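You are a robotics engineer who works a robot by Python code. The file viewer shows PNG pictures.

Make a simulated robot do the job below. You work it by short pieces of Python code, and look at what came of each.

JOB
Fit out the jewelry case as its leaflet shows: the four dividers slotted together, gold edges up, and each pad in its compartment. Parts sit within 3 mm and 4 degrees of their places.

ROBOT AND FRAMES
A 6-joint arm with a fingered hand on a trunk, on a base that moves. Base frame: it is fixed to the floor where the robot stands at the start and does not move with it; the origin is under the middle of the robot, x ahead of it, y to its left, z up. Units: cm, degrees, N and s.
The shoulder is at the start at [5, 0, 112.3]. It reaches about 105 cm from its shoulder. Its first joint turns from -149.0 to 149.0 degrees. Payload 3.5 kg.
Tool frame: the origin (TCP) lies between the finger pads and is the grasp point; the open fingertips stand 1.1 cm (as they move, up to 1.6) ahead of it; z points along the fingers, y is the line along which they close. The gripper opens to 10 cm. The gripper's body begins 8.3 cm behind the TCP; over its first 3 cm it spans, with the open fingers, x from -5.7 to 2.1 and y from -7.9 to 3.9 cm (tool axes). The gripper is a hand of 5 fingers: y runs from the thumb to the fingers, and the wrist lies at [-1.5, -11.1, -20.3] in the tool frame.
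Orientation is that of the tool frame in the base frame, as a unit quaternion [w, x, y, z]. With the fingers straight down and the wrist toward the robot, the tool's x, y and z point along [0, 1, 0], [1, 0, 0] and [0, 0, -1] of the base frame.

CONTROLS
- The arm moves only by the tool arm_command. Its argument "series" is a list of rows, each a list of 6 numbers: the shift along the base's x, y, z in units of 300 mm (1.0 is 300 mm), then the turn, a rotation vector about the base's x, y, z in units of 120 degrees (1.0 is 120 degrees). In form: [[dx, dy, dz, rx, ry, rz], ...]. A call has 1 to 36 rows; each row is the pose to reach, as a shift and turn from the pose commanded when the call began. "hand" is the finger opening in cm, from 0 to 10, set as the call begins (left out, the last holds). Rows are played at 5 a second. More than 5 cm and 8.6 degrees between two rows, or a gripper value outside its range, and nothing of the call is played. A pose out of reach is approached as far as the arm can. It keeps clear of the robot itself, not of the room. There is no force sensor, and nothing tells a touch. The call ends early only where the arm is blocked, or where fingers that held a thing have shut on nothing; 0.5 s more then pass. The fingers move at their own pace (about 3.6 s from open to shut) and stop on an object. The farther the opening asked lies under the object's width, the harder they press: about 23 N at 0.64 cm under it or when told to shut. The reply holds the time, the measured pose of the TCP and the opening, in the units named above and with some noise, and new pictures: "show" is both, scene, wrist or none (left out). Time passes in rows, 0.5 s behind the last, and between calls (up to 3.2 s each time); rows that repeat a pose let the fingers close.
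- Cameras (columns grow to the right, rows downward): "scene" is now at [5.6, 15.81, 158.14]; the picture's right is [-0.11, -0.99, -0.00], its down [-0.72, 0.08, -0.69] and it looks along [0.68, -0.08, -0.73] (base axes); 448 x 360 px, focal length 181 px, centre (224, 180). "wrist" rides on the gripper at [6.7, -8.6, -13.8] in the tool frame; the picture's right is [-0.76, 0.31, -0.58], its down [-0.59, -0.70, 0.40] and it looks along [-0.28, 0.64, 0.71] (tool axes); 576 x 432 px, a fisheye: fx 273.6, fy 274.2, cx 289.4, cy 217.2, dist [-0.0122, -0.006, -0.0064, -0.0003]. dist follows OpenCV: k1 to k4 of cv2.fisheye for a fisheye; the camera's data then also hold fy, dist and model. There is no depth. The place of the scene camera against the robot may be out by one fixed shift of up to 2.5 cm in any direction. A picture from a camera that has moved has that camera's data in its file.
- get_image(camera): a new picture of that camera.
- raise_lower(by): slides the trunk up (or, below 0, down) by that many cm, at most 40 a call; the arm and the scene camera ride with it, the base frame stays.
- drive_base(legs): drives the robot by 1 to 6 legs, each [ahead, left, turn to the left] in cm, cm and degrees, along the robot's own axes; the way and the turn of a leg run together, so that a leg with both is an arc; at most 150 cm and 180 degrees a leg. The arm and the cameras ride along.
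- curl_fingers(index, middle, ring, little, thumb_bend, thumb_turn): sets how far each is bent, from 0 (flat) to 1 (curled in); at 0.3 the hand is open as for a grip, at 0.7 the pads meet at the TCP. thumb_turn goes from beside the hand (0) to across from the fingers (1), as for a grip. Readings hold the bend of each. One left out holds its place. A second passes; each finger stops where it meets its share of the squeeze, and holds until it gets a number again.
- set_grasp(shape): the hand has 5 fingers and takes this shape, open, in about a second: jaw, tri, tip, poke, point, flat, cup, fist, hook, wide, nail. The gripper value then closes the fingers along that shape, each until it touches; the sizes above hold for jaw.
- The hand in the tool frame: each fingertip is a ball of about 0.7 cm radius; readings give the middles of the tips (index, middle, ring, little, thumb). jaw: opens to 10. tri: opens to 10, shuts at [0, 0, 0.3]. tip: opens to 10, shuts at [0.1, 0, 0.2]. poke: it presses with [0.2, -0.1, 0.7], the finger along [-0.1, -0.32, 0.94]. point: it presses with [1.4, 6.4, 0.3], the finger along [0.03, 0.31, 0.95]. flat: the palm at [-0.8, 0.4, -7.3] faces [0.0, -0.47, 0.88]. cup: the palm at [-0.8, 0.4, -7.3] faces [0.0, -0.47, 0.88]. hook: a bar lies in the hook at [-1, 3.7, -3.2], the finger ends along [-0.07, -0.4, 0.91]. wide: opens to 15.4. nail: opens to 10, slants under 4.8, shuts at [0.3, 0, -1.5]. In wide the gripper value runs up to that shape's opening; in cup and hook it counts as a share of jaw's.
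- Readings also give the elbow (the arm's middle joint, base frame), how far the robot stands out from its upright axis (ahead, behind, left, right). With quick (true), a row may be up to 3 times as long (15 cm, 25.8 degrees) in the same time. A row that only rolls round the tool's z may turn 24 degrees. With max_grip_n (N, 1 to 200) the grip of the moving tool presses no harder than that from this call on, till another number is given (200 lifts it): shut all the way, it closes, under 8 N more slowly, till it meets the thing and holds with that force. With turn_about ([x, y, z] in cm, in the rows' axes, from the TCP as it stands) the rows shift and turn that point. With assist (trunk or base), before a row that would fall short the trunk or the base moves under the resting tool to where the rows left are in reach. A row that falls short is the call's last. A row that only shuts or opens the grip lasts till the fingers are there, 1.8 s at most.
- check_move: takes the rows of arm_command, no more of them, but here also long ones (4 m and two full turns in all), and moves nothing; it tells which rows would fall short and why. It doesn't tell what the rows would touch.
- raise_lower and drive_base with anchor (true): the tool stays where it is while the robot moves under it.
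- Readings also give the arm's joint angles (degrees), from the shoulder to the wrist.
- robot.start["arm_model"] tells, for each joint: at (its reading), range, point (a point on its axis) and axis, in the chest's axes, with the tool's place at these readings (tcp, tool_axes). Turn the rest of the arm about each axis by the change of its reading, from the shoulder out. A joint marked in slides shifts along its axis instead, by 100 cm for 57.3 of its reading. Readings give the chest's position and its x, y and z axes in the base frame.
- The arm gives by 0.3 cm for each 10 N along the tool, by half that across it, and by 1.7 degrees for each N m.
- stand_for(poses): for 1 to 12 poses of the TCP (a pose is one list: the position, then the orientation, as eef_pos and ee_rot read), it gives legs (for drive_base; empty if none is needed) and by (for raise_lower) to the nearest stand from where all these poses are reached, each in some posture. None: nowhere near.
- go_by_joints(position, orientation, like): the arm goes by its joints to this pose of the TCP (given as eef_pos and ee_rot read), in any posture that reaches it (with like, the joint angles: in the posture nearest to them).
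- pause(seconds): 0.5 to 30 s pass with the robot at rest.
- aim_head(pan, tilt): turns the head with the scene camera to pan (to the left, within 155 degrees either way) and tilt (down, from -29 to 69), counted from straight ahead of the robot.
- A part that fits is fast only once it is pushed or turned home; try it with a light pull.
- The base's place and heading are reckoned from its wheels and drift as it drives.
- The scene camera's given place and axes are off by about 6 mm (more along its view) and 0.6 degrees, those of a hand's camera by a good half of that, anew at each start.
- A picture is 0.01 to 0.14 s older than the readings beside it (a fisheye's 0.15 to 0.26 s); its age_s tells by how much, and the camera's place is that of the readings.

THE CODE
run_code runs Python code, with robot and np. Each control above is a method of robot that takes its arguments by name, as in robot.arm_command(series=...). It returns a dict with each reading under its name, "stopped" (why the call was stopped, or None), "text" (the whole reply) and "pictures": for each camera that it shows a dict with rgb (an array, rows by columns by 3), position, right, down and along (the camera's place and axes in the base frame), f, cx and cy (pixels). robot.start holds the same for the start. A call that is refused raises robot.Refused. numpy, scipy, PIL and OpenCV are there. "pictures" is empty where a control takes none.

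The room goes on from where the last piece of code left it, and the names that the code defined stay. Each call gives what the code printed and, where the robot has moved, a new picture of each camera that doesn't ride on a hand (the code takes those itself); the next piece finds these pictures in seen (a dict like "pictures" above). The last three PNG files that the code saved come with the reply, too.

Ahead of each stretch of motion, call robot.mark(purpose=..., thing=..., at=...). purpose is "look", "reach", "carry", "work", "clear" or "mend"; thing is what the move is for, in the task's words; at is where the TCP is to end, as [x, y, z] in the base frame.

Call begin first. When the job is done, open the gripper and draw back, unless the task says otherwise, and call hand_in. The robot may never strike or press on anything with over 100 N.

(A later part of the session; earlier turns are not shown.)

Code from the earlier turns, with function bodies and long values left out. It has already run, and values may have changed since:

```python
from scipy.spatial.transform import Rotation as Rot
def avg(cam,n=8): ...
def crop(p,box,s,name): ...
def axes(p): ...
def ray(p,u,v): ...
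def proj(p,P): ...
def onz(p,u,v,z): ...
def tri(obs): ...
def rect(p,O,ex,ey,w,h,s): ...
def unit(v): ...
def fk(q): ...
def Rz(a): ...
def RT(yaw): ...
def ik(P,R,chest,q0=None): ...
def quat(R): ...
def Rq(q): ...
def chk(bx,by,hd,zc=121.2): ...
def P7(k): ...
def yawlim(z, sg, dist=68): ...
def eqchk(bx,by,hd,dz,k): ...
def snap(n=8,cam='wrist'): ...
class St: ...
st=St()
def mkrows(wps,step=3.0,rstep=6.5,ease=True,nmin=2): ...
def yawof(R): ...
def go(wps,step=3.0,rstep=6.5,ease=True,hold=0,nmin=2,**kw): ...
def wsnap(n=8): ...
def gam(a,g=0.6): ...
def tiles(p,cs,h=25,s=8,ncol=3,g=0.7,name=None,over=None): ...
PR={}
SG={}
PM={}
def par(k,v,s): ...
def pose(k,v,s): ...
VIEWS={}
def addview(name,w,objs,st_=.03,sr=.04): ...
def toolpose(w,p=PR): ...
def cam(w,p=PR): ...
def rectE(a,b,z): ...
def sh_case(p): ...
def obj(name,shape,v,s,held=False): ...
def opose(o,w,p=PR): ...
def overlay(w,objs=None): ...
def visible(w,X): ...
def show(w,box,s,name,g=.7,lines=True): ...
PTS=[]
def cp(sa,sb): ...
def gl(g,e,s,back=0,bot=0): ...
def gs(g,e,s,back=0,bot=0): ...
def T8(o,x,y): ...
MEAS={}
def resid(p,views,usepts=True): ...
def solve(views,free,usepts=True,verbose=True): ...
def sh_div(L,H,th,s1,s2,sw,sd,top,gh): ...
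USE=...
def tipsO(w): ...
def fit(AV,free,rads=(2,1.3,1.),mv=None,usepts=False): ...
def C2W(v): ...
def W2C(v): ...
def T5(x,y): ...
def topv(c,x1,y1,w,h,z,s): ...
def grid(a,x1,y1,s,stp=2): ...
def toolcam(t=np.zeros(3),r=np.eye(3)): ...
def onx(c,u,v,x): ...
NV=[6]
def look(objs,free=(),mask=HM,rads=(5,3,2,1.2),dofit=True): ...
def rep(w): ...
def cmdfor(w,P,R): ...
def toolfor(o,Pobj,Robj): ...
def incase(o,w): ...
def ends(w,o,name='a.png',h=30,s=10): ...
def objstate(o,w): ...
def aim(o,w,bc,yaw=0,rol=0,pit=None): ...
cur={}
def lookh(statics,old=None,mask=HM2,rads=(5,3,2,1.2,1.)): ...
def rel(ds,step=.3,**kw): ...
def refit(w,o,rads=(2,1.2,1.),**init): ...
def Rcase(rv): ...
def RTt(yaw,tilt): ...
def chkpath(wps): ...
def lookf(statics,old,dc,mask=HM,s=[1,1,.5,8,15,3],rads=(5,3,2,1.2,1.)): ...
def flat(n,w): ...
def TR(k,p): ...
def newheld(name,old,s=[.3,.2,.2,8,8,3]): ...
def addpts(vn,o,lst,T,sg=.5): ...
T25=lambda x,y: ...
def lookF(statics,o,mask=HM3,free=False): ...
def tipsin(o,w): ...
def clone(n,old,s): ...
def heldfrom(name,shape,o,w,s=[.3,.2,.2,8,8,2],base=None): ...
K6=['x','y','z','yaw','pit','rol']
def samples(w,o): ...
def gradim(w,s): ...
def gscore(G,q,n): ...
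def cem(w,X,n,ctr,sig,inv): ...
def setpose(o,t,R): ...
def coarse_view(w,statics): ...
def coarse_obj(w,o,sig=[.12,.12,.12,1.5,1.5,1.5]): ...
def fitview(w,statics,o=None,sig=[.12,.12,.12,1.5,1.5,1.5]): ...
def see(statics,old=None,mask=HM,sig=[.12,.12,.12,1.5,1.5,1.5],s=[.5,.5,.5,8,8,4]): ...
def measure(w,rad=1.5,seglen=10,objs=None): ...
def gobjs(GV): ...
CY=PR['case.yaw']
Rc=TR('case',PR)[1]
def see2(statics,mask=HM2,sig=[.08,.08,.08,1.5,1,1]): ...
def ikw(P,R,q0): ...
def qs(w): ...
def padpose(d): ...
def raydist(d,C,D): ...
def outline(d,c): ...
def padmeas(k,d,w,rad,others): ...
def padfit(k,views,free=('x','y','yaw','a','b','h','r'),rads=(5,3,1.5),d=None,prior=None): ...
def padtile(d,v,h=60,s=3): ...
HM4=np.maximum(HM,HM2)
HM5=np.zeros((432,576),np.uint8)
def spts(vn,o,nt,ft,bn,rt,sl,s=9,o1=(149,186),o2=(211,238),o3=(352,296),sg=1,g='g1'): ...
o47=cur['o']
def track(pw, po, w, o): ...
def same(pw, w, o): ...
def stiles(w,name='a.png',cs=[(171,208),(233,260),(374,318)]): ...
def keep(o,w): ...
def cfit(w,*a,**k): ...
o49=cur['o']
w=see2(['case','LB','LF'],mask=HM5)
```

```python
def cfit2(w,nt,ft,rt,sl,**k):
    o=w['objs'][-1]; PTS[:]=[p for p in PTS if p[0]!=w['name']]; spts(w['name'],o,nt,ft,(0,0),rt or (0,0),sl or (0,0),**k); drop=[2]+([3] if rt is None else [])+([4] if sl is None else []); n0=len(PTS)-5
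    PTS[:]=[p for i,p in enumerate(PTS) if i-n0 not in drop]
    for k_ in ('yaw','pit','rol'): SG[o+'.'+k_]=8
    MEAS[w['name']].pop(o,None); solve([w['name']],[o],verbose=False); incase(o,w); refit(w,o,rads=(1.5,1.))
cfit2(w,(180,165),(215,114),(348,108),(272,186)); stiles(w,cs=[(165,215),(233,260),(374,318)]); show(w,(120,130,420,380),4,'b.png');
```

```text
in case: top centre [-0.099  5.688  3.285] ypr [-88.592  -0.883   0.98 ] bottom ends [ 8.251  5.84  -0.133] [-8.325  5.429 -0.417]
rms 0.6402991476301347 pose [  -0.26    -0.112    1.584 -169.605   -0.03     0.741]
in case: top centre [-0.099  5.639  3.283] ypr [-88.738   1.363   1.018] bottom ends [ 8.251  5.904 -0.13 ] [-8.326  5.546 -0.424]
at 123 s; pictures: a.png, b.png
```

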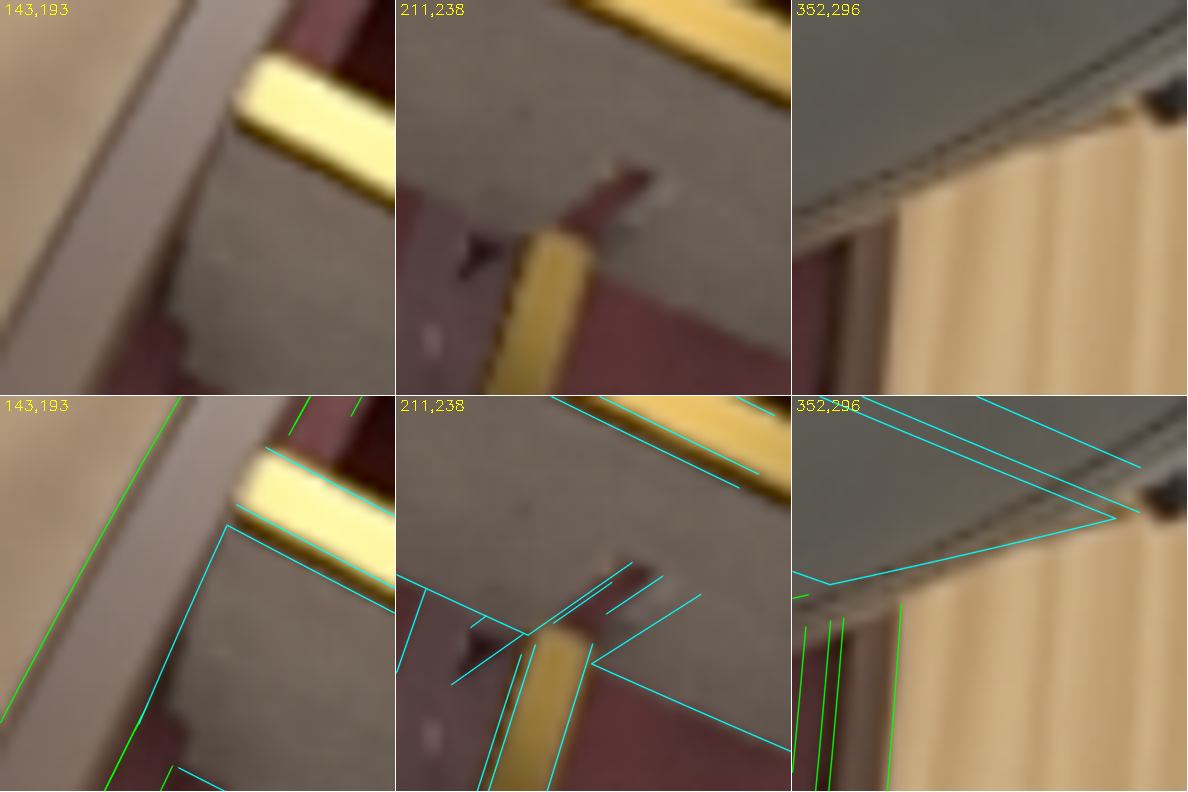

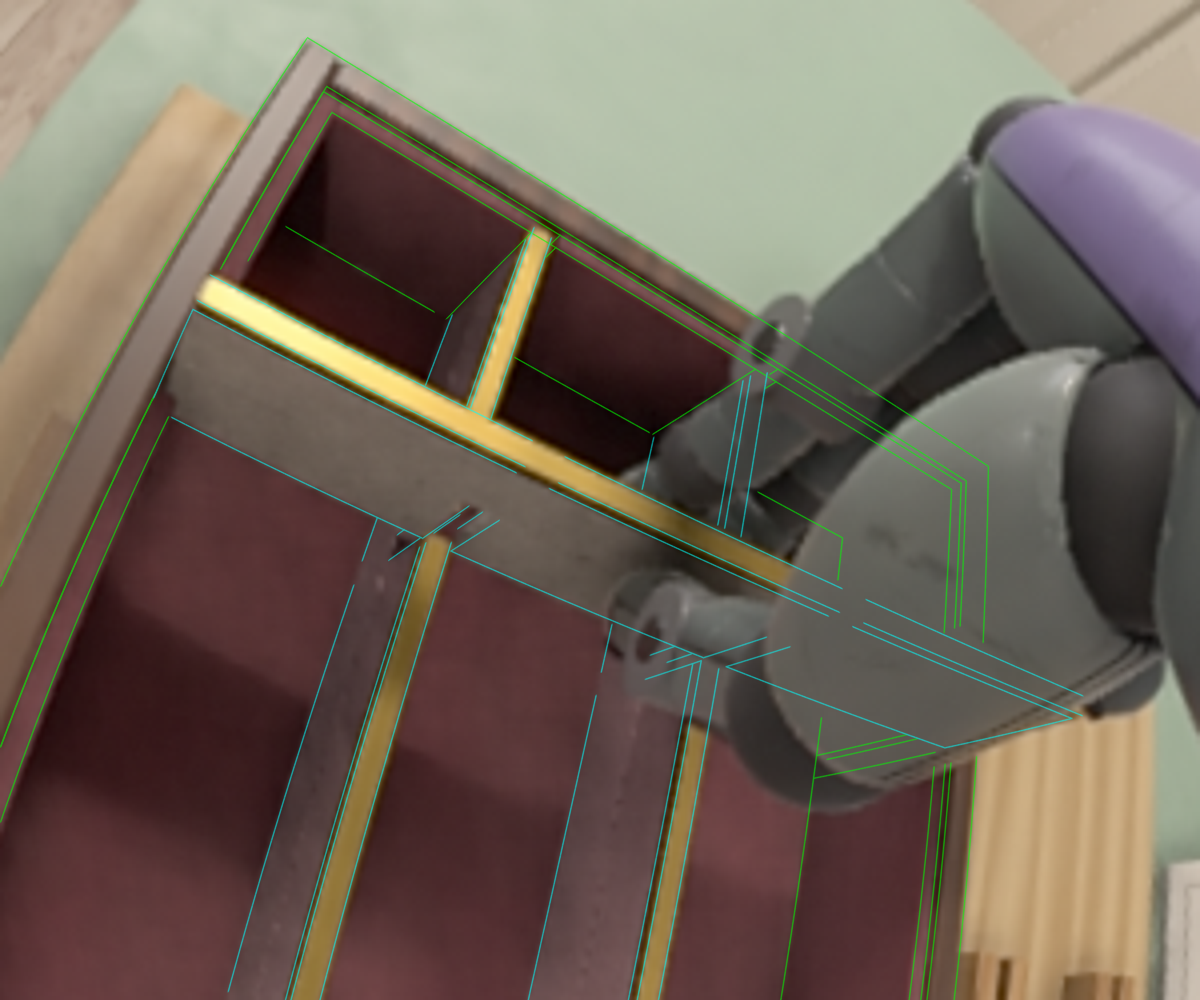

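```python
W51=w; o=cur['o']
for k,v in zip(K6,[-.09,-.19,1.3,-170.8,-.6,2.2]): PR[o+'.'+k]=v
Rn=Rcase([0,1.0,0])@st.R
r=go([(st.P+Rc@[-.05,0,.25],st.R),(st.P+Rc@[-.2,-.02,.22],st.R),(st.P+Rc@[-.17,-.02,-.35],Rn)],step=.15,rstep=.5,ease=False)
w=see2(['case','LB','LF'],mask=HM5); stiles(w,cs=[(165,215),(233,260),(374,318)])
```

```text
7 rows; stopped None | cmd [59.52  12.853 87.16 ] [91.565 -1.522  0.776] | read [59.52, 12.87, 87.27] [91.365 -1.499  0.784] gap 0.18 J [10.9, 77.5, 0.0, 9.3, 35.5, -56.4, -64.3]
cam in read tool [  6.563  -8.646 -13.592]  in cmd tool [  6.593  -8.598 -13.705] [0. 0. 0.]
W52 true [59.551 12.76  87.158] [91.337 -1.078  0.616]  true-cmd [ 0.031 -0.093 -0.003] [-0.439 -0.171 -0.232]
rms 0.5786924336056204 in hand [  -0.205   -0.195    1.396 -171.178    0.537   -0.652] tips [[0.74, 0.39, 0.05], [-0.9, 0.74, 0.28], [-0.15, -0.89, 0.2]]
in case: top centre [-0.056  5.689  2.709] ypr [-90.426   1.699  -1.103] bottom ends [ 8.166  5.738 -1.009] [-8.414  5.852 -0.69 ]
at 125 s; pictures: scene, a.png
```

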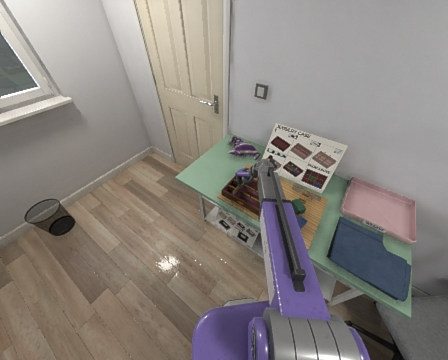

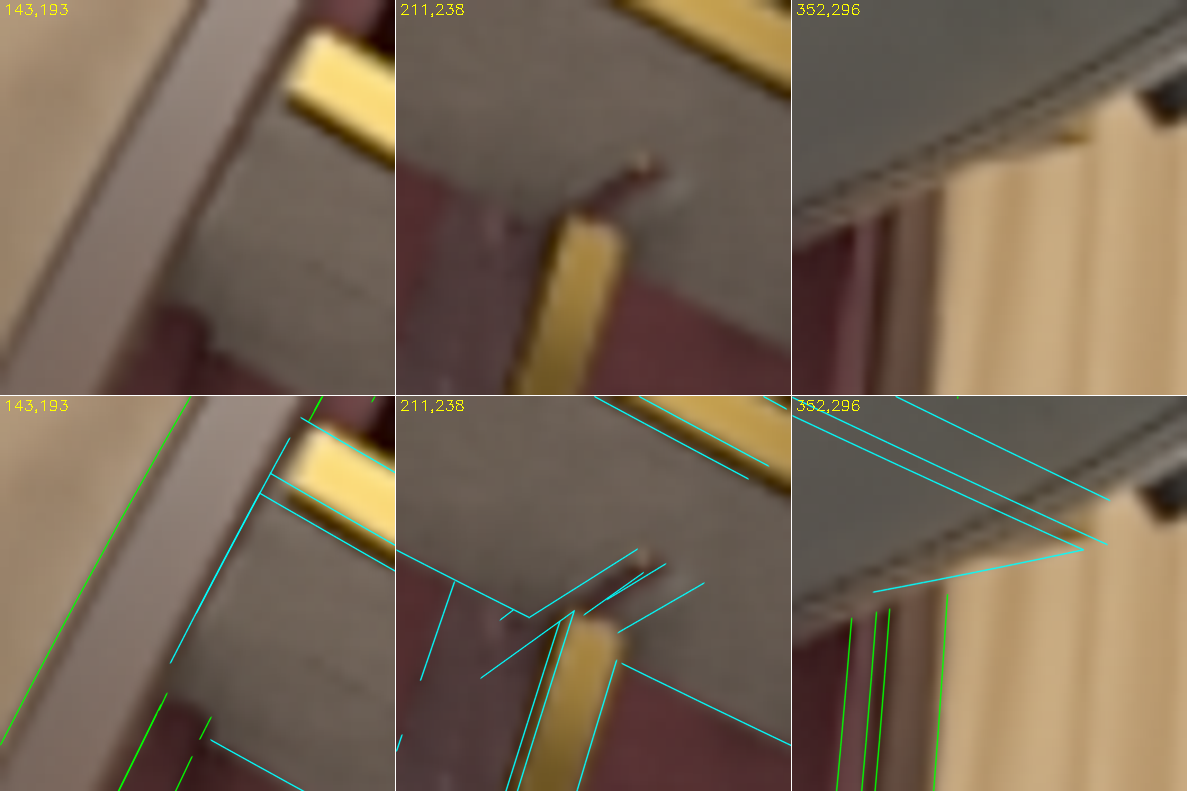

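```python
cfit2(w,(287-54,80+63),(320-54,30+63),(298,133),(279,175))
r=go([(st.P+Rc@[.06,0,-1.4],Rcase([0,-.6,0])@st.R)],step=.3,ease=False)
w=see2(['case','LB','LF'],mask=HM5); stiles(w,cs=[(165,215),(233,260),(374,318)])
```

```text
in case: top centre [0.045 5.855 2.509] ypr [-89.936  -0.959  -1.625] bottom ends [ 8.233  5.801 -1.285] [-8.344  5.79  -0.815]
rms 0.6140809181547235 pose [  -0.09    -0.278    1.247 -170.529    0.233   -1.574]
in case: top centre [0.044 5.792 2.561] ypr [-89.774   1.4    -2.013] bottom ends [ 8.205  5.918 -1.288] [-8.368  5.839 -0.705]
5 rows; stopped None | cmd [59.579 12.864 85.76 ] [91.581 -1.616  0.183] | read [59.57, 12.92, 85.72] [91.252 -1.725  0.554] gap 0.17 J [10.9, 76.2, 0.0, 9.4, 36.2, -55.1, -65.5]
cam in read tool [  6.643  -8.627 -13.782]  in cmd tool [  6.613  -8.561 -13.765] [0. 0. 0.]
W53 true [59.598 12.771 85.775] [91.381 -1.426  0.547]  true-cmd [ 0.019 -0.093  0.015] [-0.199  0.359 -0.19 ]
rms 0.6073383658711748 in hand [  -0.137   -0.281    1.308 -170.83     0.063   -1.951] tips [[0.74, 0.39, 0.05], [-0.9, 0.74, 0.28], [-0.17, -0.99, 0.24]]
in case: top centre [0.085 5.739 1.239] ypr [-90.028   1.56   -2.271] bottom ends [ 8.229  5.841 -2.647] [-8.341  5.831 -1.99 ]
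at 126 s; pictures: scene, a.png
```

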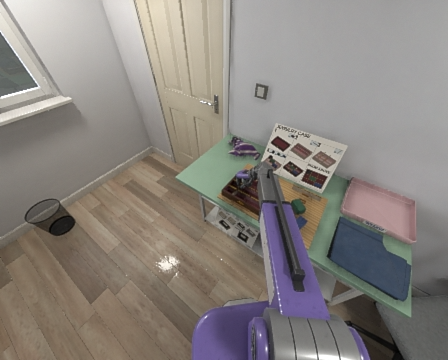

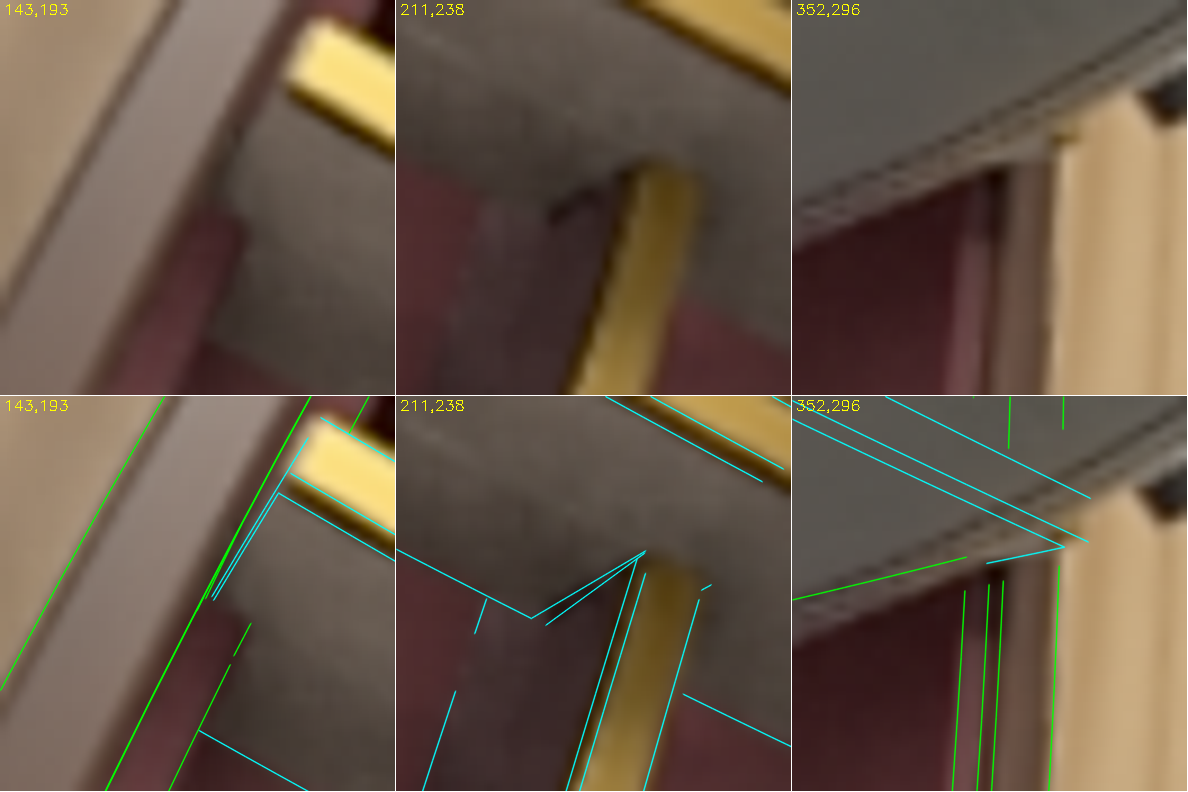

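```python
robot.mark(purpose='work',thing='near short divider',at=list(map(float,st.P-[0,0,1.7])))
r=go([(st.P+Rc@[0,0.03,-.8],Rcase([0,-1.3,0])@st.R),(st.P+Rc@[0,0.04,-1.85],Rcase([0,-1.6,0])@st.R)],step=.3,ease=False)
w=see2(['case','LB','LF'],mask=HM5,sig=[.08,.08,.1,1.5,2,1]); show(w,(100,90,440,400),3.4,'a.png',lines=False);
```

```text
7 rows; stopped None | cmd [59.572 12.903 83.91 ] [91.629 -1.866 -1.398] | read [59.6, 12.9, 84.21] [91.511 -1.931 -1.286] gap 0.21 J [10.6, 74.7, 0.0, 9.4, 36.2, -52.4, -67.1]
cam in read tool [  6.641  -8.544 -13.828]  in cmd tool [  6.598  -8.539 -14.13 ] [0. 0. 0.]
W54 true [59.558 12.735 84.191] [91.458 -1.571 -1.244]  true-cmd [-0.014 -0.168  0.28 ] [-0.299  0.146 -0.167]
rms 0.656100179808347 in hand [  -0.105   -0.28     1.366 -170.504    0.422   -2.311] tips [[0.74, 0.39, 0.05], [-0.9, 0.74, 0.28], [-0.11, -0.85, 0.23]]
in case: top centre [ 0.     5.745 -0.28 ] ypr [-89.617   1.768  -0.831] bottom ends [ 8.239  5.913 -3.959] [-8.343  5.795 -3.719]
at 128 s; pictures: scene, a.png
```

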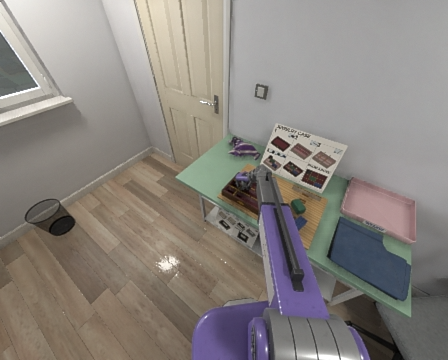

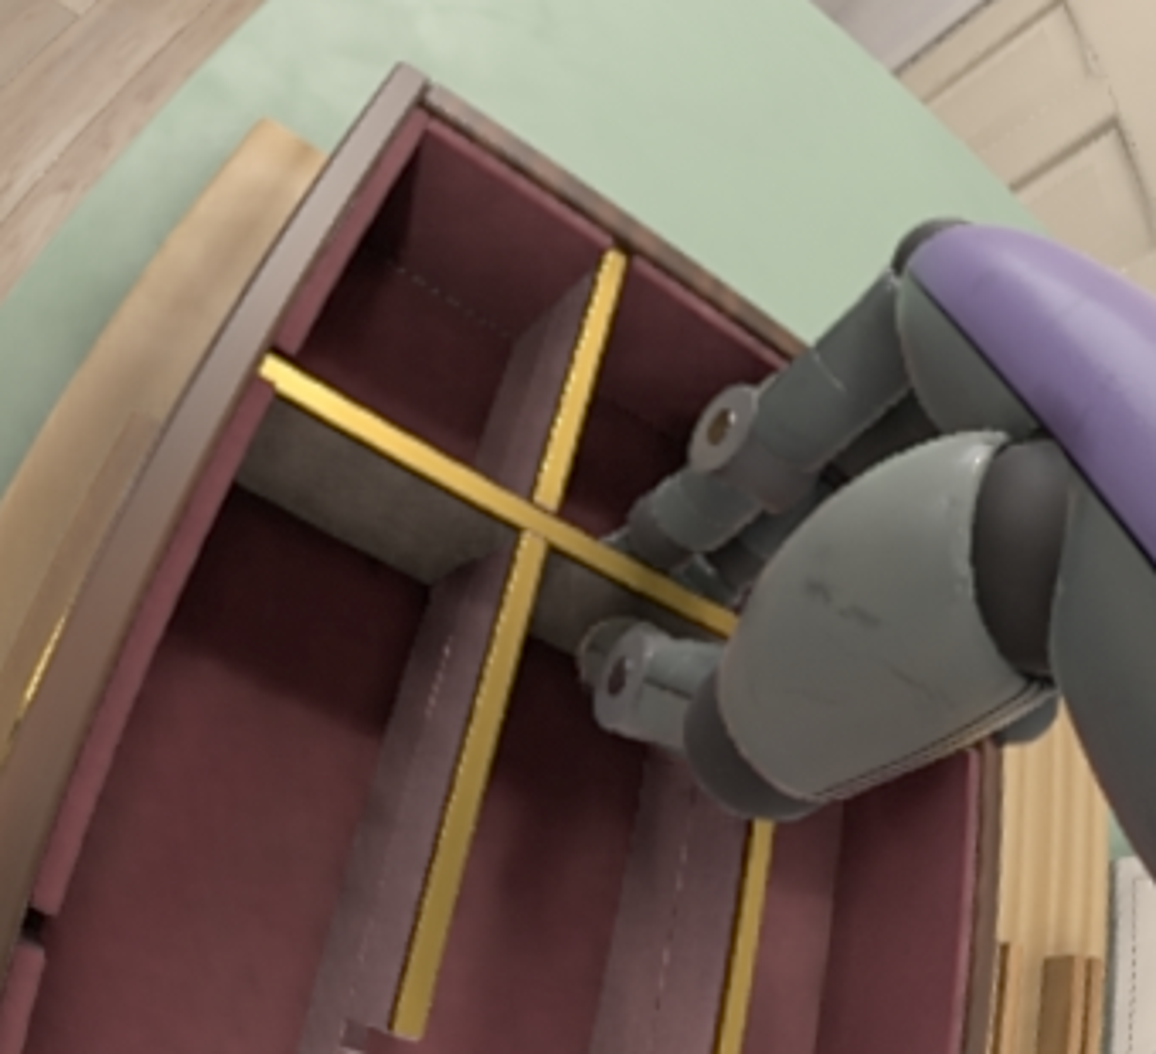

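```python
robot.mark(purpose='clear',thing='near short divider',at=list(map(float,st.P+[0,0,4])))
r=go([(st.P+[0,0,.3],st.R)],nmin=1,hold=3,hand=2.4)
PS=np.array([PR['S2.x'],PR['S2.y'],PR['S2.z']])
robot.mark(purpose='reach',thing='far short divider',at=list(map(float,PS-[0,0,1.0])))
r=go([(st.P+[0,0,3],st.R),(C2W([2,2.5,4]),RT(CY+72))],step=2,rstep=7)
obj('SA','S',[*C2W([0,PR['h2'],-.32]),CY-90,0,0],[.1,.1,.3,.5,1,1.5])
w=see(['case','LB','LF','SA'],mask=HM4); fit([w['name']],[w['name'],'SA'],rads=(1.5,1)); incase('SA',w); show(w,(0,30,480,432),2.4,'b.png',lines=False)
r=go([(C2W([12,-14,4]),RT(CY+32)),(C2W([19.3,-26.3,3]),RT(CY+4)),(PS+Rc@[0,0,2.6]-[.13,-.05,0],RT(CY-.3))],step=2.8,rstep=7); print(r['fingertips'])
w=see(['S2'],mask=HM4); tipsin('S2',w); show(w,(60,100,460,432),3,'a.png');
```

```text
5 rows; stopped None | cmd [59.572 12.903 84.21 ] [91.629 -1.866 -1.398] | read [59.52, 12.91, 84.07] [91.397 -1.932 -1.284] gap 2.22 J [10.5, 74.7, 0.0, 9.4, 36.2, -52.4, -67.1]
6 rows; stopped None | cmd [62.372  9.776 89.839] [82.582  0.     0.   ] | read [62.43, 9.81, 89.74] [82.318  0.229 -0.015] gap 2.29 J [13.3, 79.9, 0.0, 8.4, 30.1, -55.3, -55.5]
cam in read tool [  6.634  -8.75  -13.757]  in cmd tool [  6.625  -8.624 -13.691] [0. 0. 0.]
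W55 true [62.426  9.597 89.661] [82.534  0.33   0.004]  true-cmd [ 0.054 -0.179 -0.178] [-0.327  0.046 -0.048]
TCP in case [2.02  2.314 3.822] rms 0.6225437953274195
rms 0.6310381730223168 391
SA [ 59.801  12.653  85.578 -79.396   0.301  -0.062] +- [0.099 0.079 0.148 0.406 0.34  0.825]
W55 [-0.071  0.035 -0.032  0.205 -0.006 -0.129] +- [0.006 0.014 0.007 0.024 0.06  0.065]

in case: top centre [ 0.     5.8   -0.261] ypr [-89.978   0.303  -0.069] bottom ends [ 8.287  5.822 -3.832] [-8.296  5.816 -3.812]
14 rows; stopped None | cmd [ 85.364 -16.032  87.377] [10.282  0.     0.   ] | read [85.28, -16.11, 87.16] [10.389  0.088 -0.073] gap 2.29 J [33.3, 78.0, 0.0, 9.8, -7.7, -41.7, 12.5]
[[0.97, 1.96, 0.38], [-0.88, 1.88, 0.34], [-2.32, -1.77, -4.09], [-3.34, -1.68, -4.85], [-0.12, -2.06, 0.23]]
cam in read tool [  6.74   -8.431 -13.796]  in cmd tool [  6.68   -8.519 -13.583] [0. 0. 0.]
W56 true [ 85.437 -16.01   87.23 ] [10.47   0.109 -0.108]  true-cmd [ 0.073  0.022 -0.147] [-0.125  0.087  0.188]
TCP in case [ 19.937 -27.083   1.388] rms 0.30896016906628365
tips in plate frame [array([1.92, 1.05, 2.06]), array([ 1.84, -0.8 ,  2.11]), array([-2.1 , -0.04,  2.23])]
at 134 s; pictures: scene, b.png, a.png
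```

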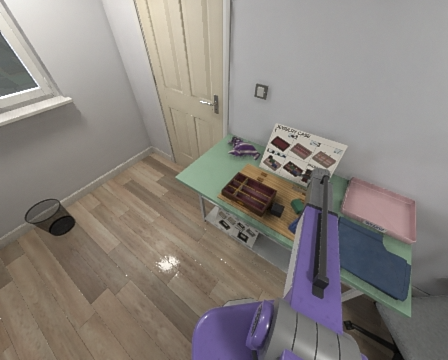

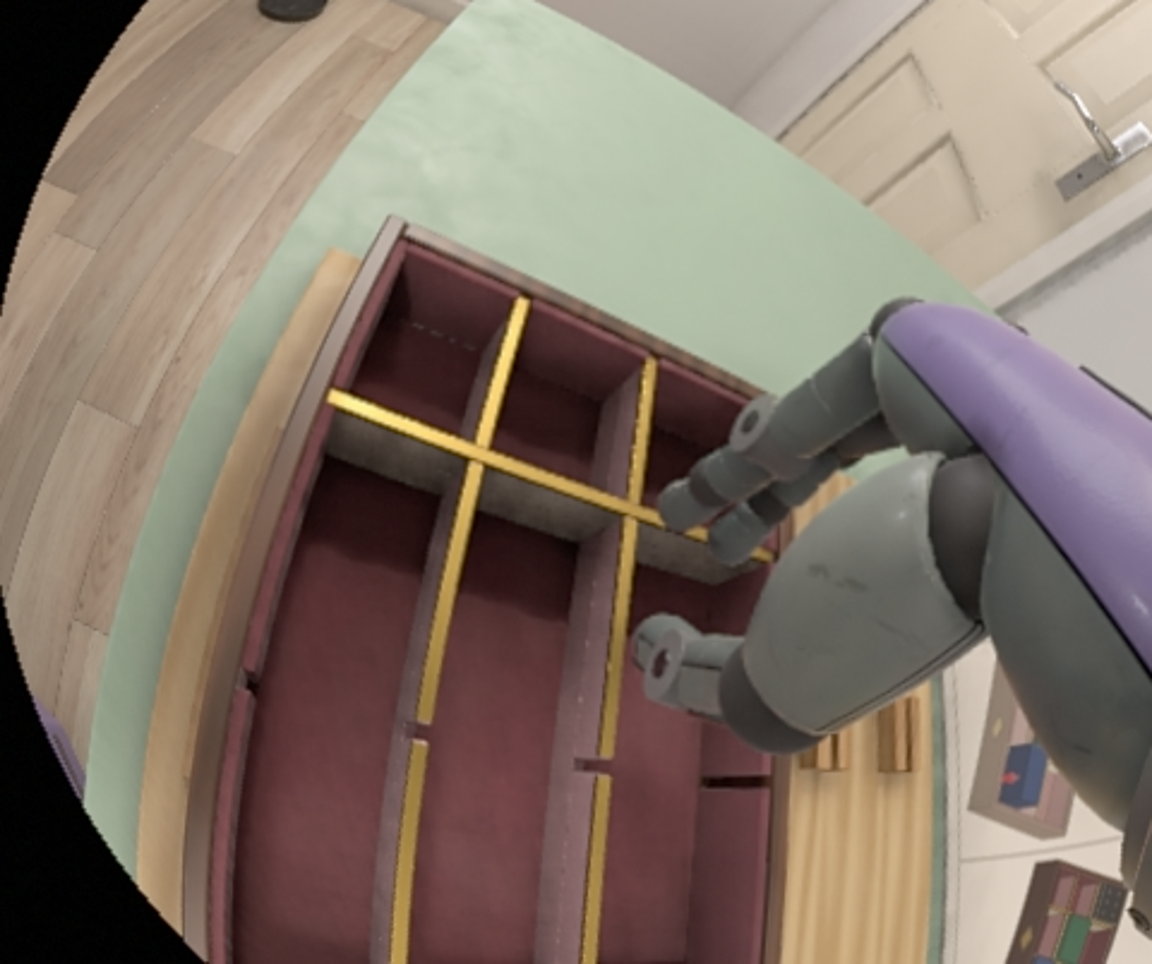

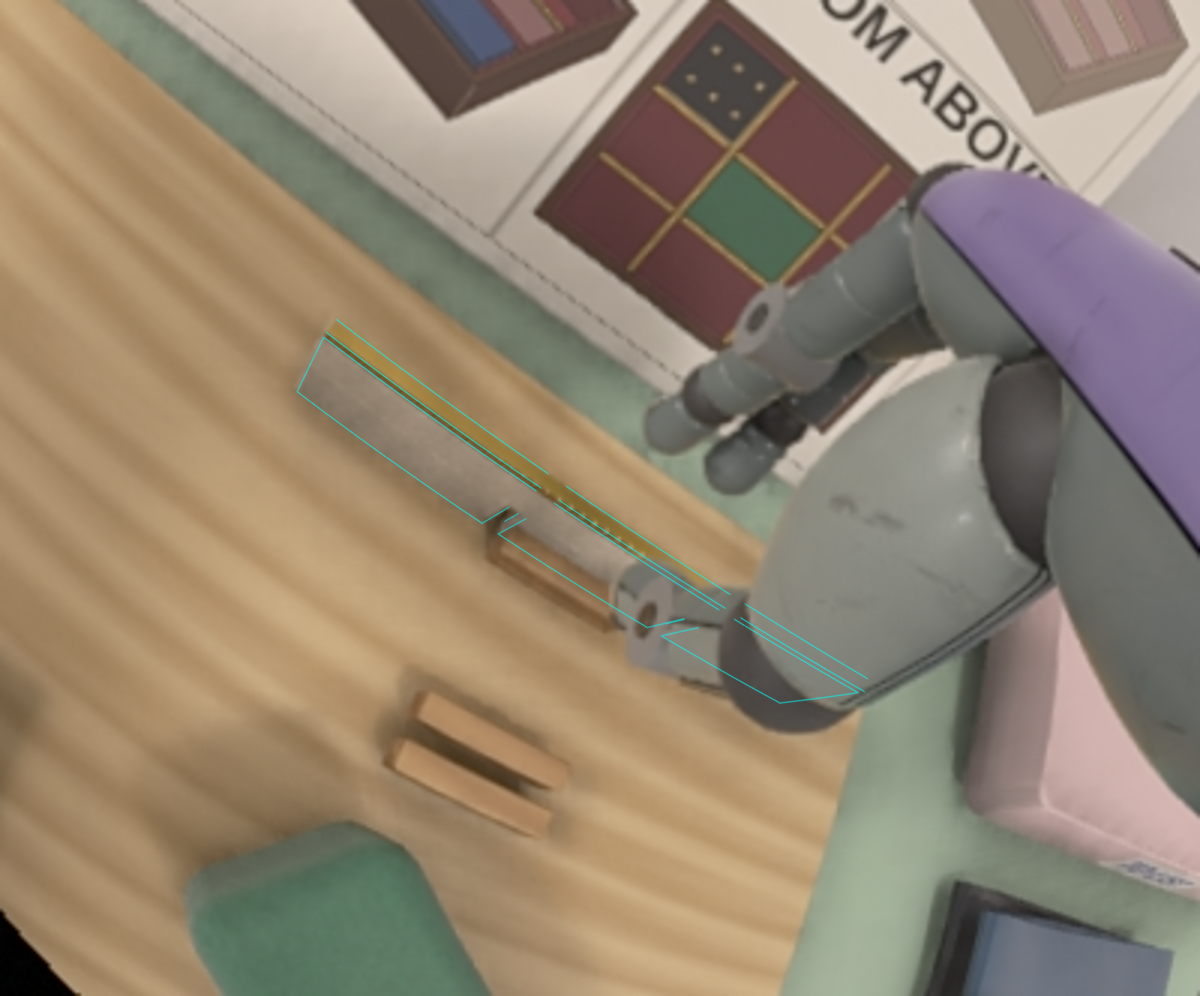

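```python
W56=w; t,R=TR('S2',PR)
r=go([cmdfor(W56,t+Rc@[.1,.05,-1.12],RT(PR['S2.yaw']))],step=1.3)
r=go([(st.P,st.R)],nmin=1,hand=0,max_grip_n=8,hold=3); print(r['fingertips'],r['bend'])
USE['S']=[u for u in USE['L'] if not(u[0]=='far' and u[1]>10)]
obj('S2h_','S',[-.1,-.05,1.15,0,0,0],[.3,.15,.15,8,8,3],held=True)
NV[0]+=1; w=wsnap(); w['mask']=HM5; addview('W%d'%NV[0],w,['S2h_'],.25,.3); coarse_obj(w,'S2h_',[.15,.1,.1,.5,3,1.5]); refit(w,'S2h_',rads=(1.6,1.2,1)); tipsin('S2h_',w); cur.update(o='S2h_',w=w); show(w,(60,80,460,432),3,'a.png');
```

```text
4 rows; stopped None | cmd [ 85.511 -16.037  83.804] [10.398 -0.108  0.108] | read [85.43, -16.03, 83.71] [10.55   0.088 -0.073] gap 2.29 J [33.2, 75.0, 0.0, 10.3, -8.3, -38.7, 13.2]
4 rows; stopped None | cmd [ 85.511 -16.037  83.804] [10.398 -0.108  0.108] | read [85.41, -15.96, 83.84] [10.55   0.015 -0.161] gap 0.39 J [33.2, 75.0, 0.0, 10.3, -8.3, -38.7, 13.1]
[[0.77, 0.84, 0.24], [-1.0, 0.76, 0.49], [-2.25, -2.03, -5.15], [-3.25, -1.78, -6.06], [0.05, -0.73, 0.23]] [0.7, 0.69, 1.0, 1.0, 0.7, 1.0]
cam in read tool [  6.624  -8.579 -13.616]  in cmd tool [  6.759  -8.652 -13.639] [0. 0. 0.]
rms 0.3895470382508831 pose [ 0.156 -0.181  1.06  -0.697  2.565  0.19 ]
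in case: top centre [ 20.025 -27.332  -1.122] ypr [-0.762  2.58   0.007] bottom ends [ 19.975 -19.039  -4.678] [ 19.754 -35.62   -4.68 ]
tips in plate frame [array([ 0.73,  0.95, -1.27]), array([ 0.68, -0.82, -1.52]), array([-0.83,  0.22, -1.33])]
at 138 s; pictures: scene, a.png
```

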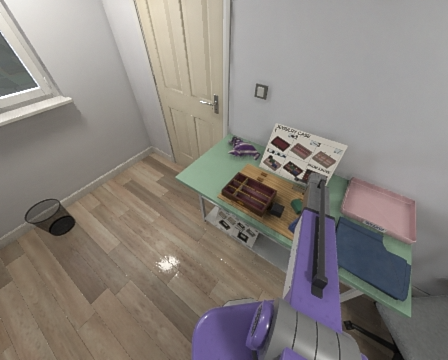

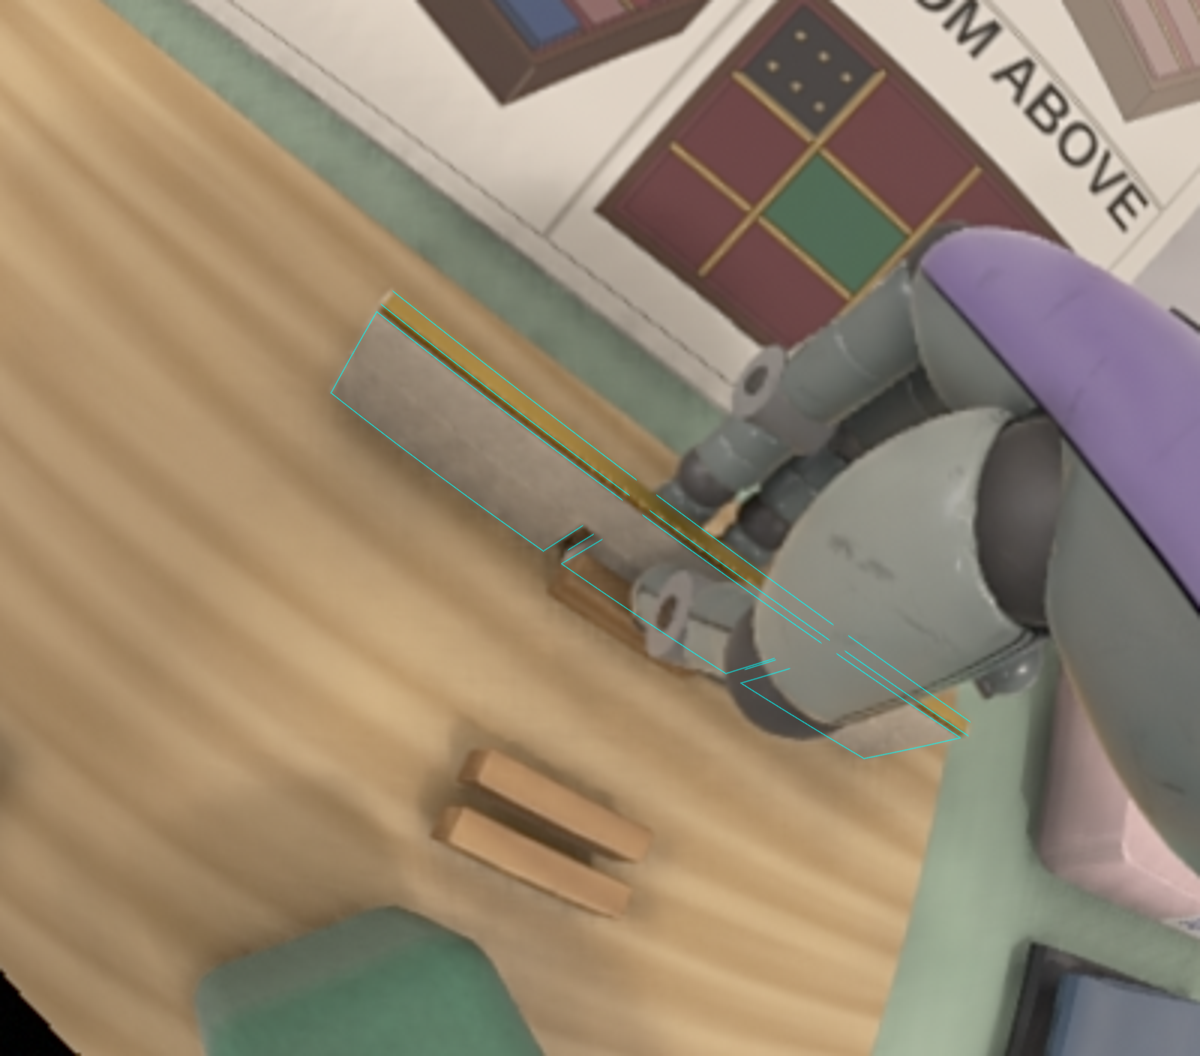

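```python
Pt,Rt=toolfor(cur['o'],C2W([0,PR['h1'],PR['H']+.85]),Rc@Rz(-90)@Rot.from_euler('y',2,degrees=True).as_matrix()); Pt=Pt-[0.0,-.15,-.1]; print(Pt,yawof(Rt))
robot.mark(purpose='carry',thing='far short divider',at=list(map(float,C2W([0.2,PR['h1'],-1.4]))))
r=go([(st.P+Rc@[0,0,2],st.R),(st.P+Rc@[-.3,.1,5.8],st.R),(C2W([17,-24.8,4.7]),RT(CY-5))],step=1.2,rstep=5); print(r['fingertips'],r['bend'])
if not r['stopped']:
    r=go([(C2W([8,-14,4.8]),RT(CY-48)),(Pt+Rc@[.7,-1,.9],Rz(4)@Rt),(Pt,Rt)],step=2.5,rstep=7); print(r['fingertips'],r['bend'])
    w=see(['case','LB','LF','SA'],cur['o'],mask=HM5,sig=[.15,.1,.1,3,3,3],s=[.3,.1,.12,8,8,4]); incase(cur['o'],w); show(w,(0,30,480,432),2.5,'a.png'); ends(w,cur['o'],'b.png')
```

```text
[61.484  4.749 89.288] [-78.713  -0.565  -0.19 ]
9 rows; stopped None | cmd [ 82.131 -14.305  90.542] [5.582 0.    0.   ] | read [82.21, -14.33, 90.44] [ 5.591 -0.077 -0.085] gap 0.05 J [29.9, 80.5, 0.0, 8.1, -14.2, -45.5, 23.4]
[[0.78, 0.91, 0.3], [-0.84, 0.56, 0.4], [-2.33, -2.02, -5.56], [-3.23, -1.77, -6.3], [0.1, -0.78, 0.31]] [0.67, 0.7, 1.0, 1.0, 0.7, 1.0]
14 rows; stopped None | cmd [61.484  4.749 89.288] [-78.713  -0.565  -0.19 ] | read [61.39, 4.88, 89.06] [-78.978  -0.799  -0.077] gap 0.07 J [0.1, 80.5, 0.0, 13.6, -28.5, -105.5, 129.5]
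[[0.78, 0.91, 0.3], [-0.8, 0.53, 0.41], [-2.33, -2.02, -5.56], [-3.23, -1.77, -6.3], [-0.01, -0.72, 0.33]] [0.68, 0.7, 1.0, 1.0, 0.7, 1.0]
cam in read tool [  6.939  -8.592 -13.7  ]  in cmd tool [  6.887  -8.764 -13.452] [0. 0. 0.]
W58 true [61.444  4.735 89.034] [-78.389  -0.08    0.018]  true-cmd [-0.039 -0.014 -0.254] [ 0.516 -0.107  0.325]
TCP in case [ 0.162 -2.285  3.195] rms 0.9018609382489443
H37_ [  0.128  -0.062   1.052 -12.942   3.945  -3.941]
in case: top centre [ 0.101 -2.412  4.247] ypr [-101.911    3.872   -3.914] bottom ends [ 8.015 -3.798  0.138] [-8.189 -0.458  1.267]
at 144 s; pictures: scene, a.png, b.png
```

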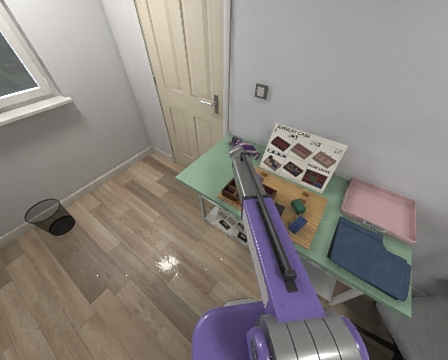

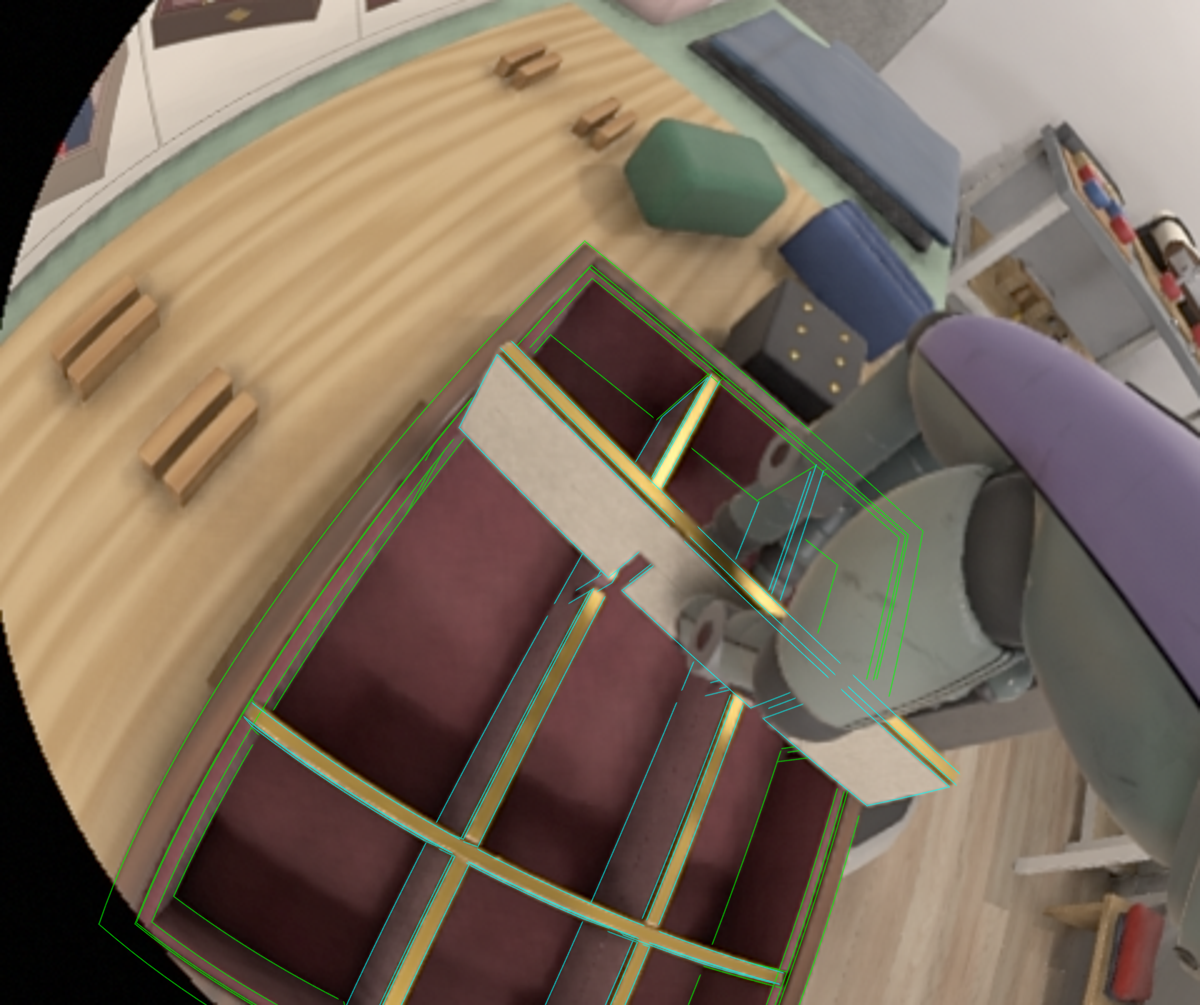

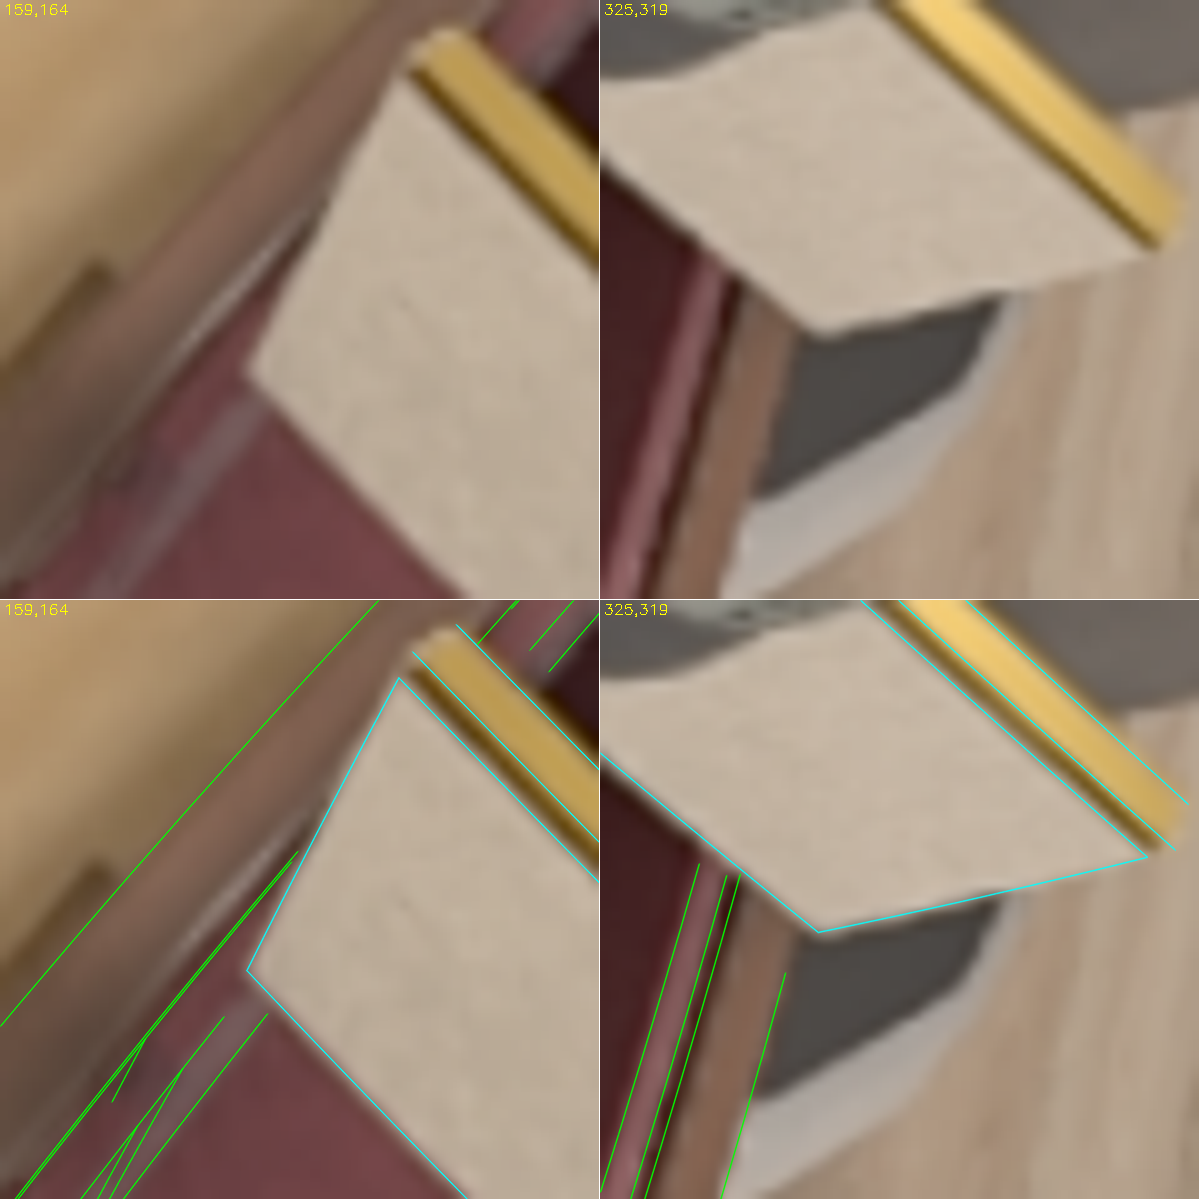

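```python
W58=w; PR['SA.z']=PM['SA.z']=PR['case.z']-.32; SG['SA.z']=.04; SG['SA.rol']=.1; SG['SA.x']=SG['SA.y']=.2
for rad in(2,1.3,1.):
    for v in('W55','W58'): measure(VIEWS[v],rad)
    solve(['W55','W58'],['W55','W58','SA','LF','LB',cur['o'],'SL'],verbose=rad==1)
for k in('SA','LF','LB',cur['o']): incase(k,W58)
r=go([aim(cur['o'],cur['w'],[0,PR['h1'],.5],-90,0,1.5)],nmin=4,rstep=3.5,ease=False)
w=see2(['case','LB','LF','SA'],mask=HM5); ends(w,cur['o'])
```

```text
rms 0.7546593458992314 829
LB [62.99   7.333 85.493 10.614 -0.106 -0.032] +- [0.007 0.017 0.013 0.04  0.14  0.045]
LF [57.602  6.345 85.499 10.576 -0.013  0.009] +- [0.007 0.017 0.014 0.044 0.152 0.048]
SA [ 59.809  12.736  85.468 -79.522  -0.537   0.018] +- [0.194 0.038 0.023 0.047 0.14  0.095]
W55 [-0.063  0.063 -0.034  0.218  0.107 -0.284] +- [0.01  0.015 0.01  0.031 0.086 0.075]
H37_ [  0.152  -0.087   1.016 -12.912   4.055  -3.897] +- [0.06  0.06  0.084 0.321 0.32  0.393]
W58 [-0.146 -0.191  0.11   0.602  0.007  0.397] +- [0.01  0.014 0.01  0.031 0.088 0.09 ]
SL=8.316(0.051)
in case: top centre [ 0.024  5.881 -0.37 ] ypr [-90.104  -0.535   0.011] bottom ends [ 8.34   5.833 -3.93 ] [-8.292  5.863 -3.933]
in case: top centre [-3.32   0.003 -0.339] ypr [-0.005 -0.006  0.012] bottom ends [-3.318 12.28  -3.898] [ -3.32  -12.272  -3.903]
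in case: top centre [ 2.158 -0.015 -0.346] ypr [ 0.032 -0.099 -0.03 ] bottom ends [ 2.157 12.26  -3.913] [  2.171 -12.293  -3.9  ]
in case: top centre [ 0.078 -2.354  4.228] ypr [-101.85     3.769   -3.83 ] bottom ends [ 8.021 -3.745  0.128] [-8.235 -0.409  1.237]
4 rows; stopped None | cmd [61.505  4.408 89.12 ] [-67.158  -3.605   3.061] | read [61.43, 4.43, 89.14] [-67.012  -3.698   3.226] gap 0.07 J [-1.9, 79.5, 0.0, 12.0, -36.0, -99.0, 122.7]
cam in read tool [  6.721  -8.613 -13.789]  in cmd tool [  6.597  -8.699 -13.822] [0. 0. 0.]
W59 true [61.454  4.427 89.045] [-67.044  -3.696   3.033]  true-cmd [-0.051  0.02  -0.075] [-0.094 -0.01   0.112]
rms 0.6191033866726794 in hand [  0.162  -0.077   1.005 -13.016   4.058  -4.085] tips [[0.78, 0.91, 0.3], [-0.8, 0.53, 0.41], [-0.01, -0.72, 0.33]]
in case: top centre [ 0.009 -2.712  4.214] ypr [-90.373   1.133  -0.31 ] bottom ends [ 8.306 -2.695  0.609] [-8.326 -2.588  0.698]
at 145 s; pictures: scene, a.png
```

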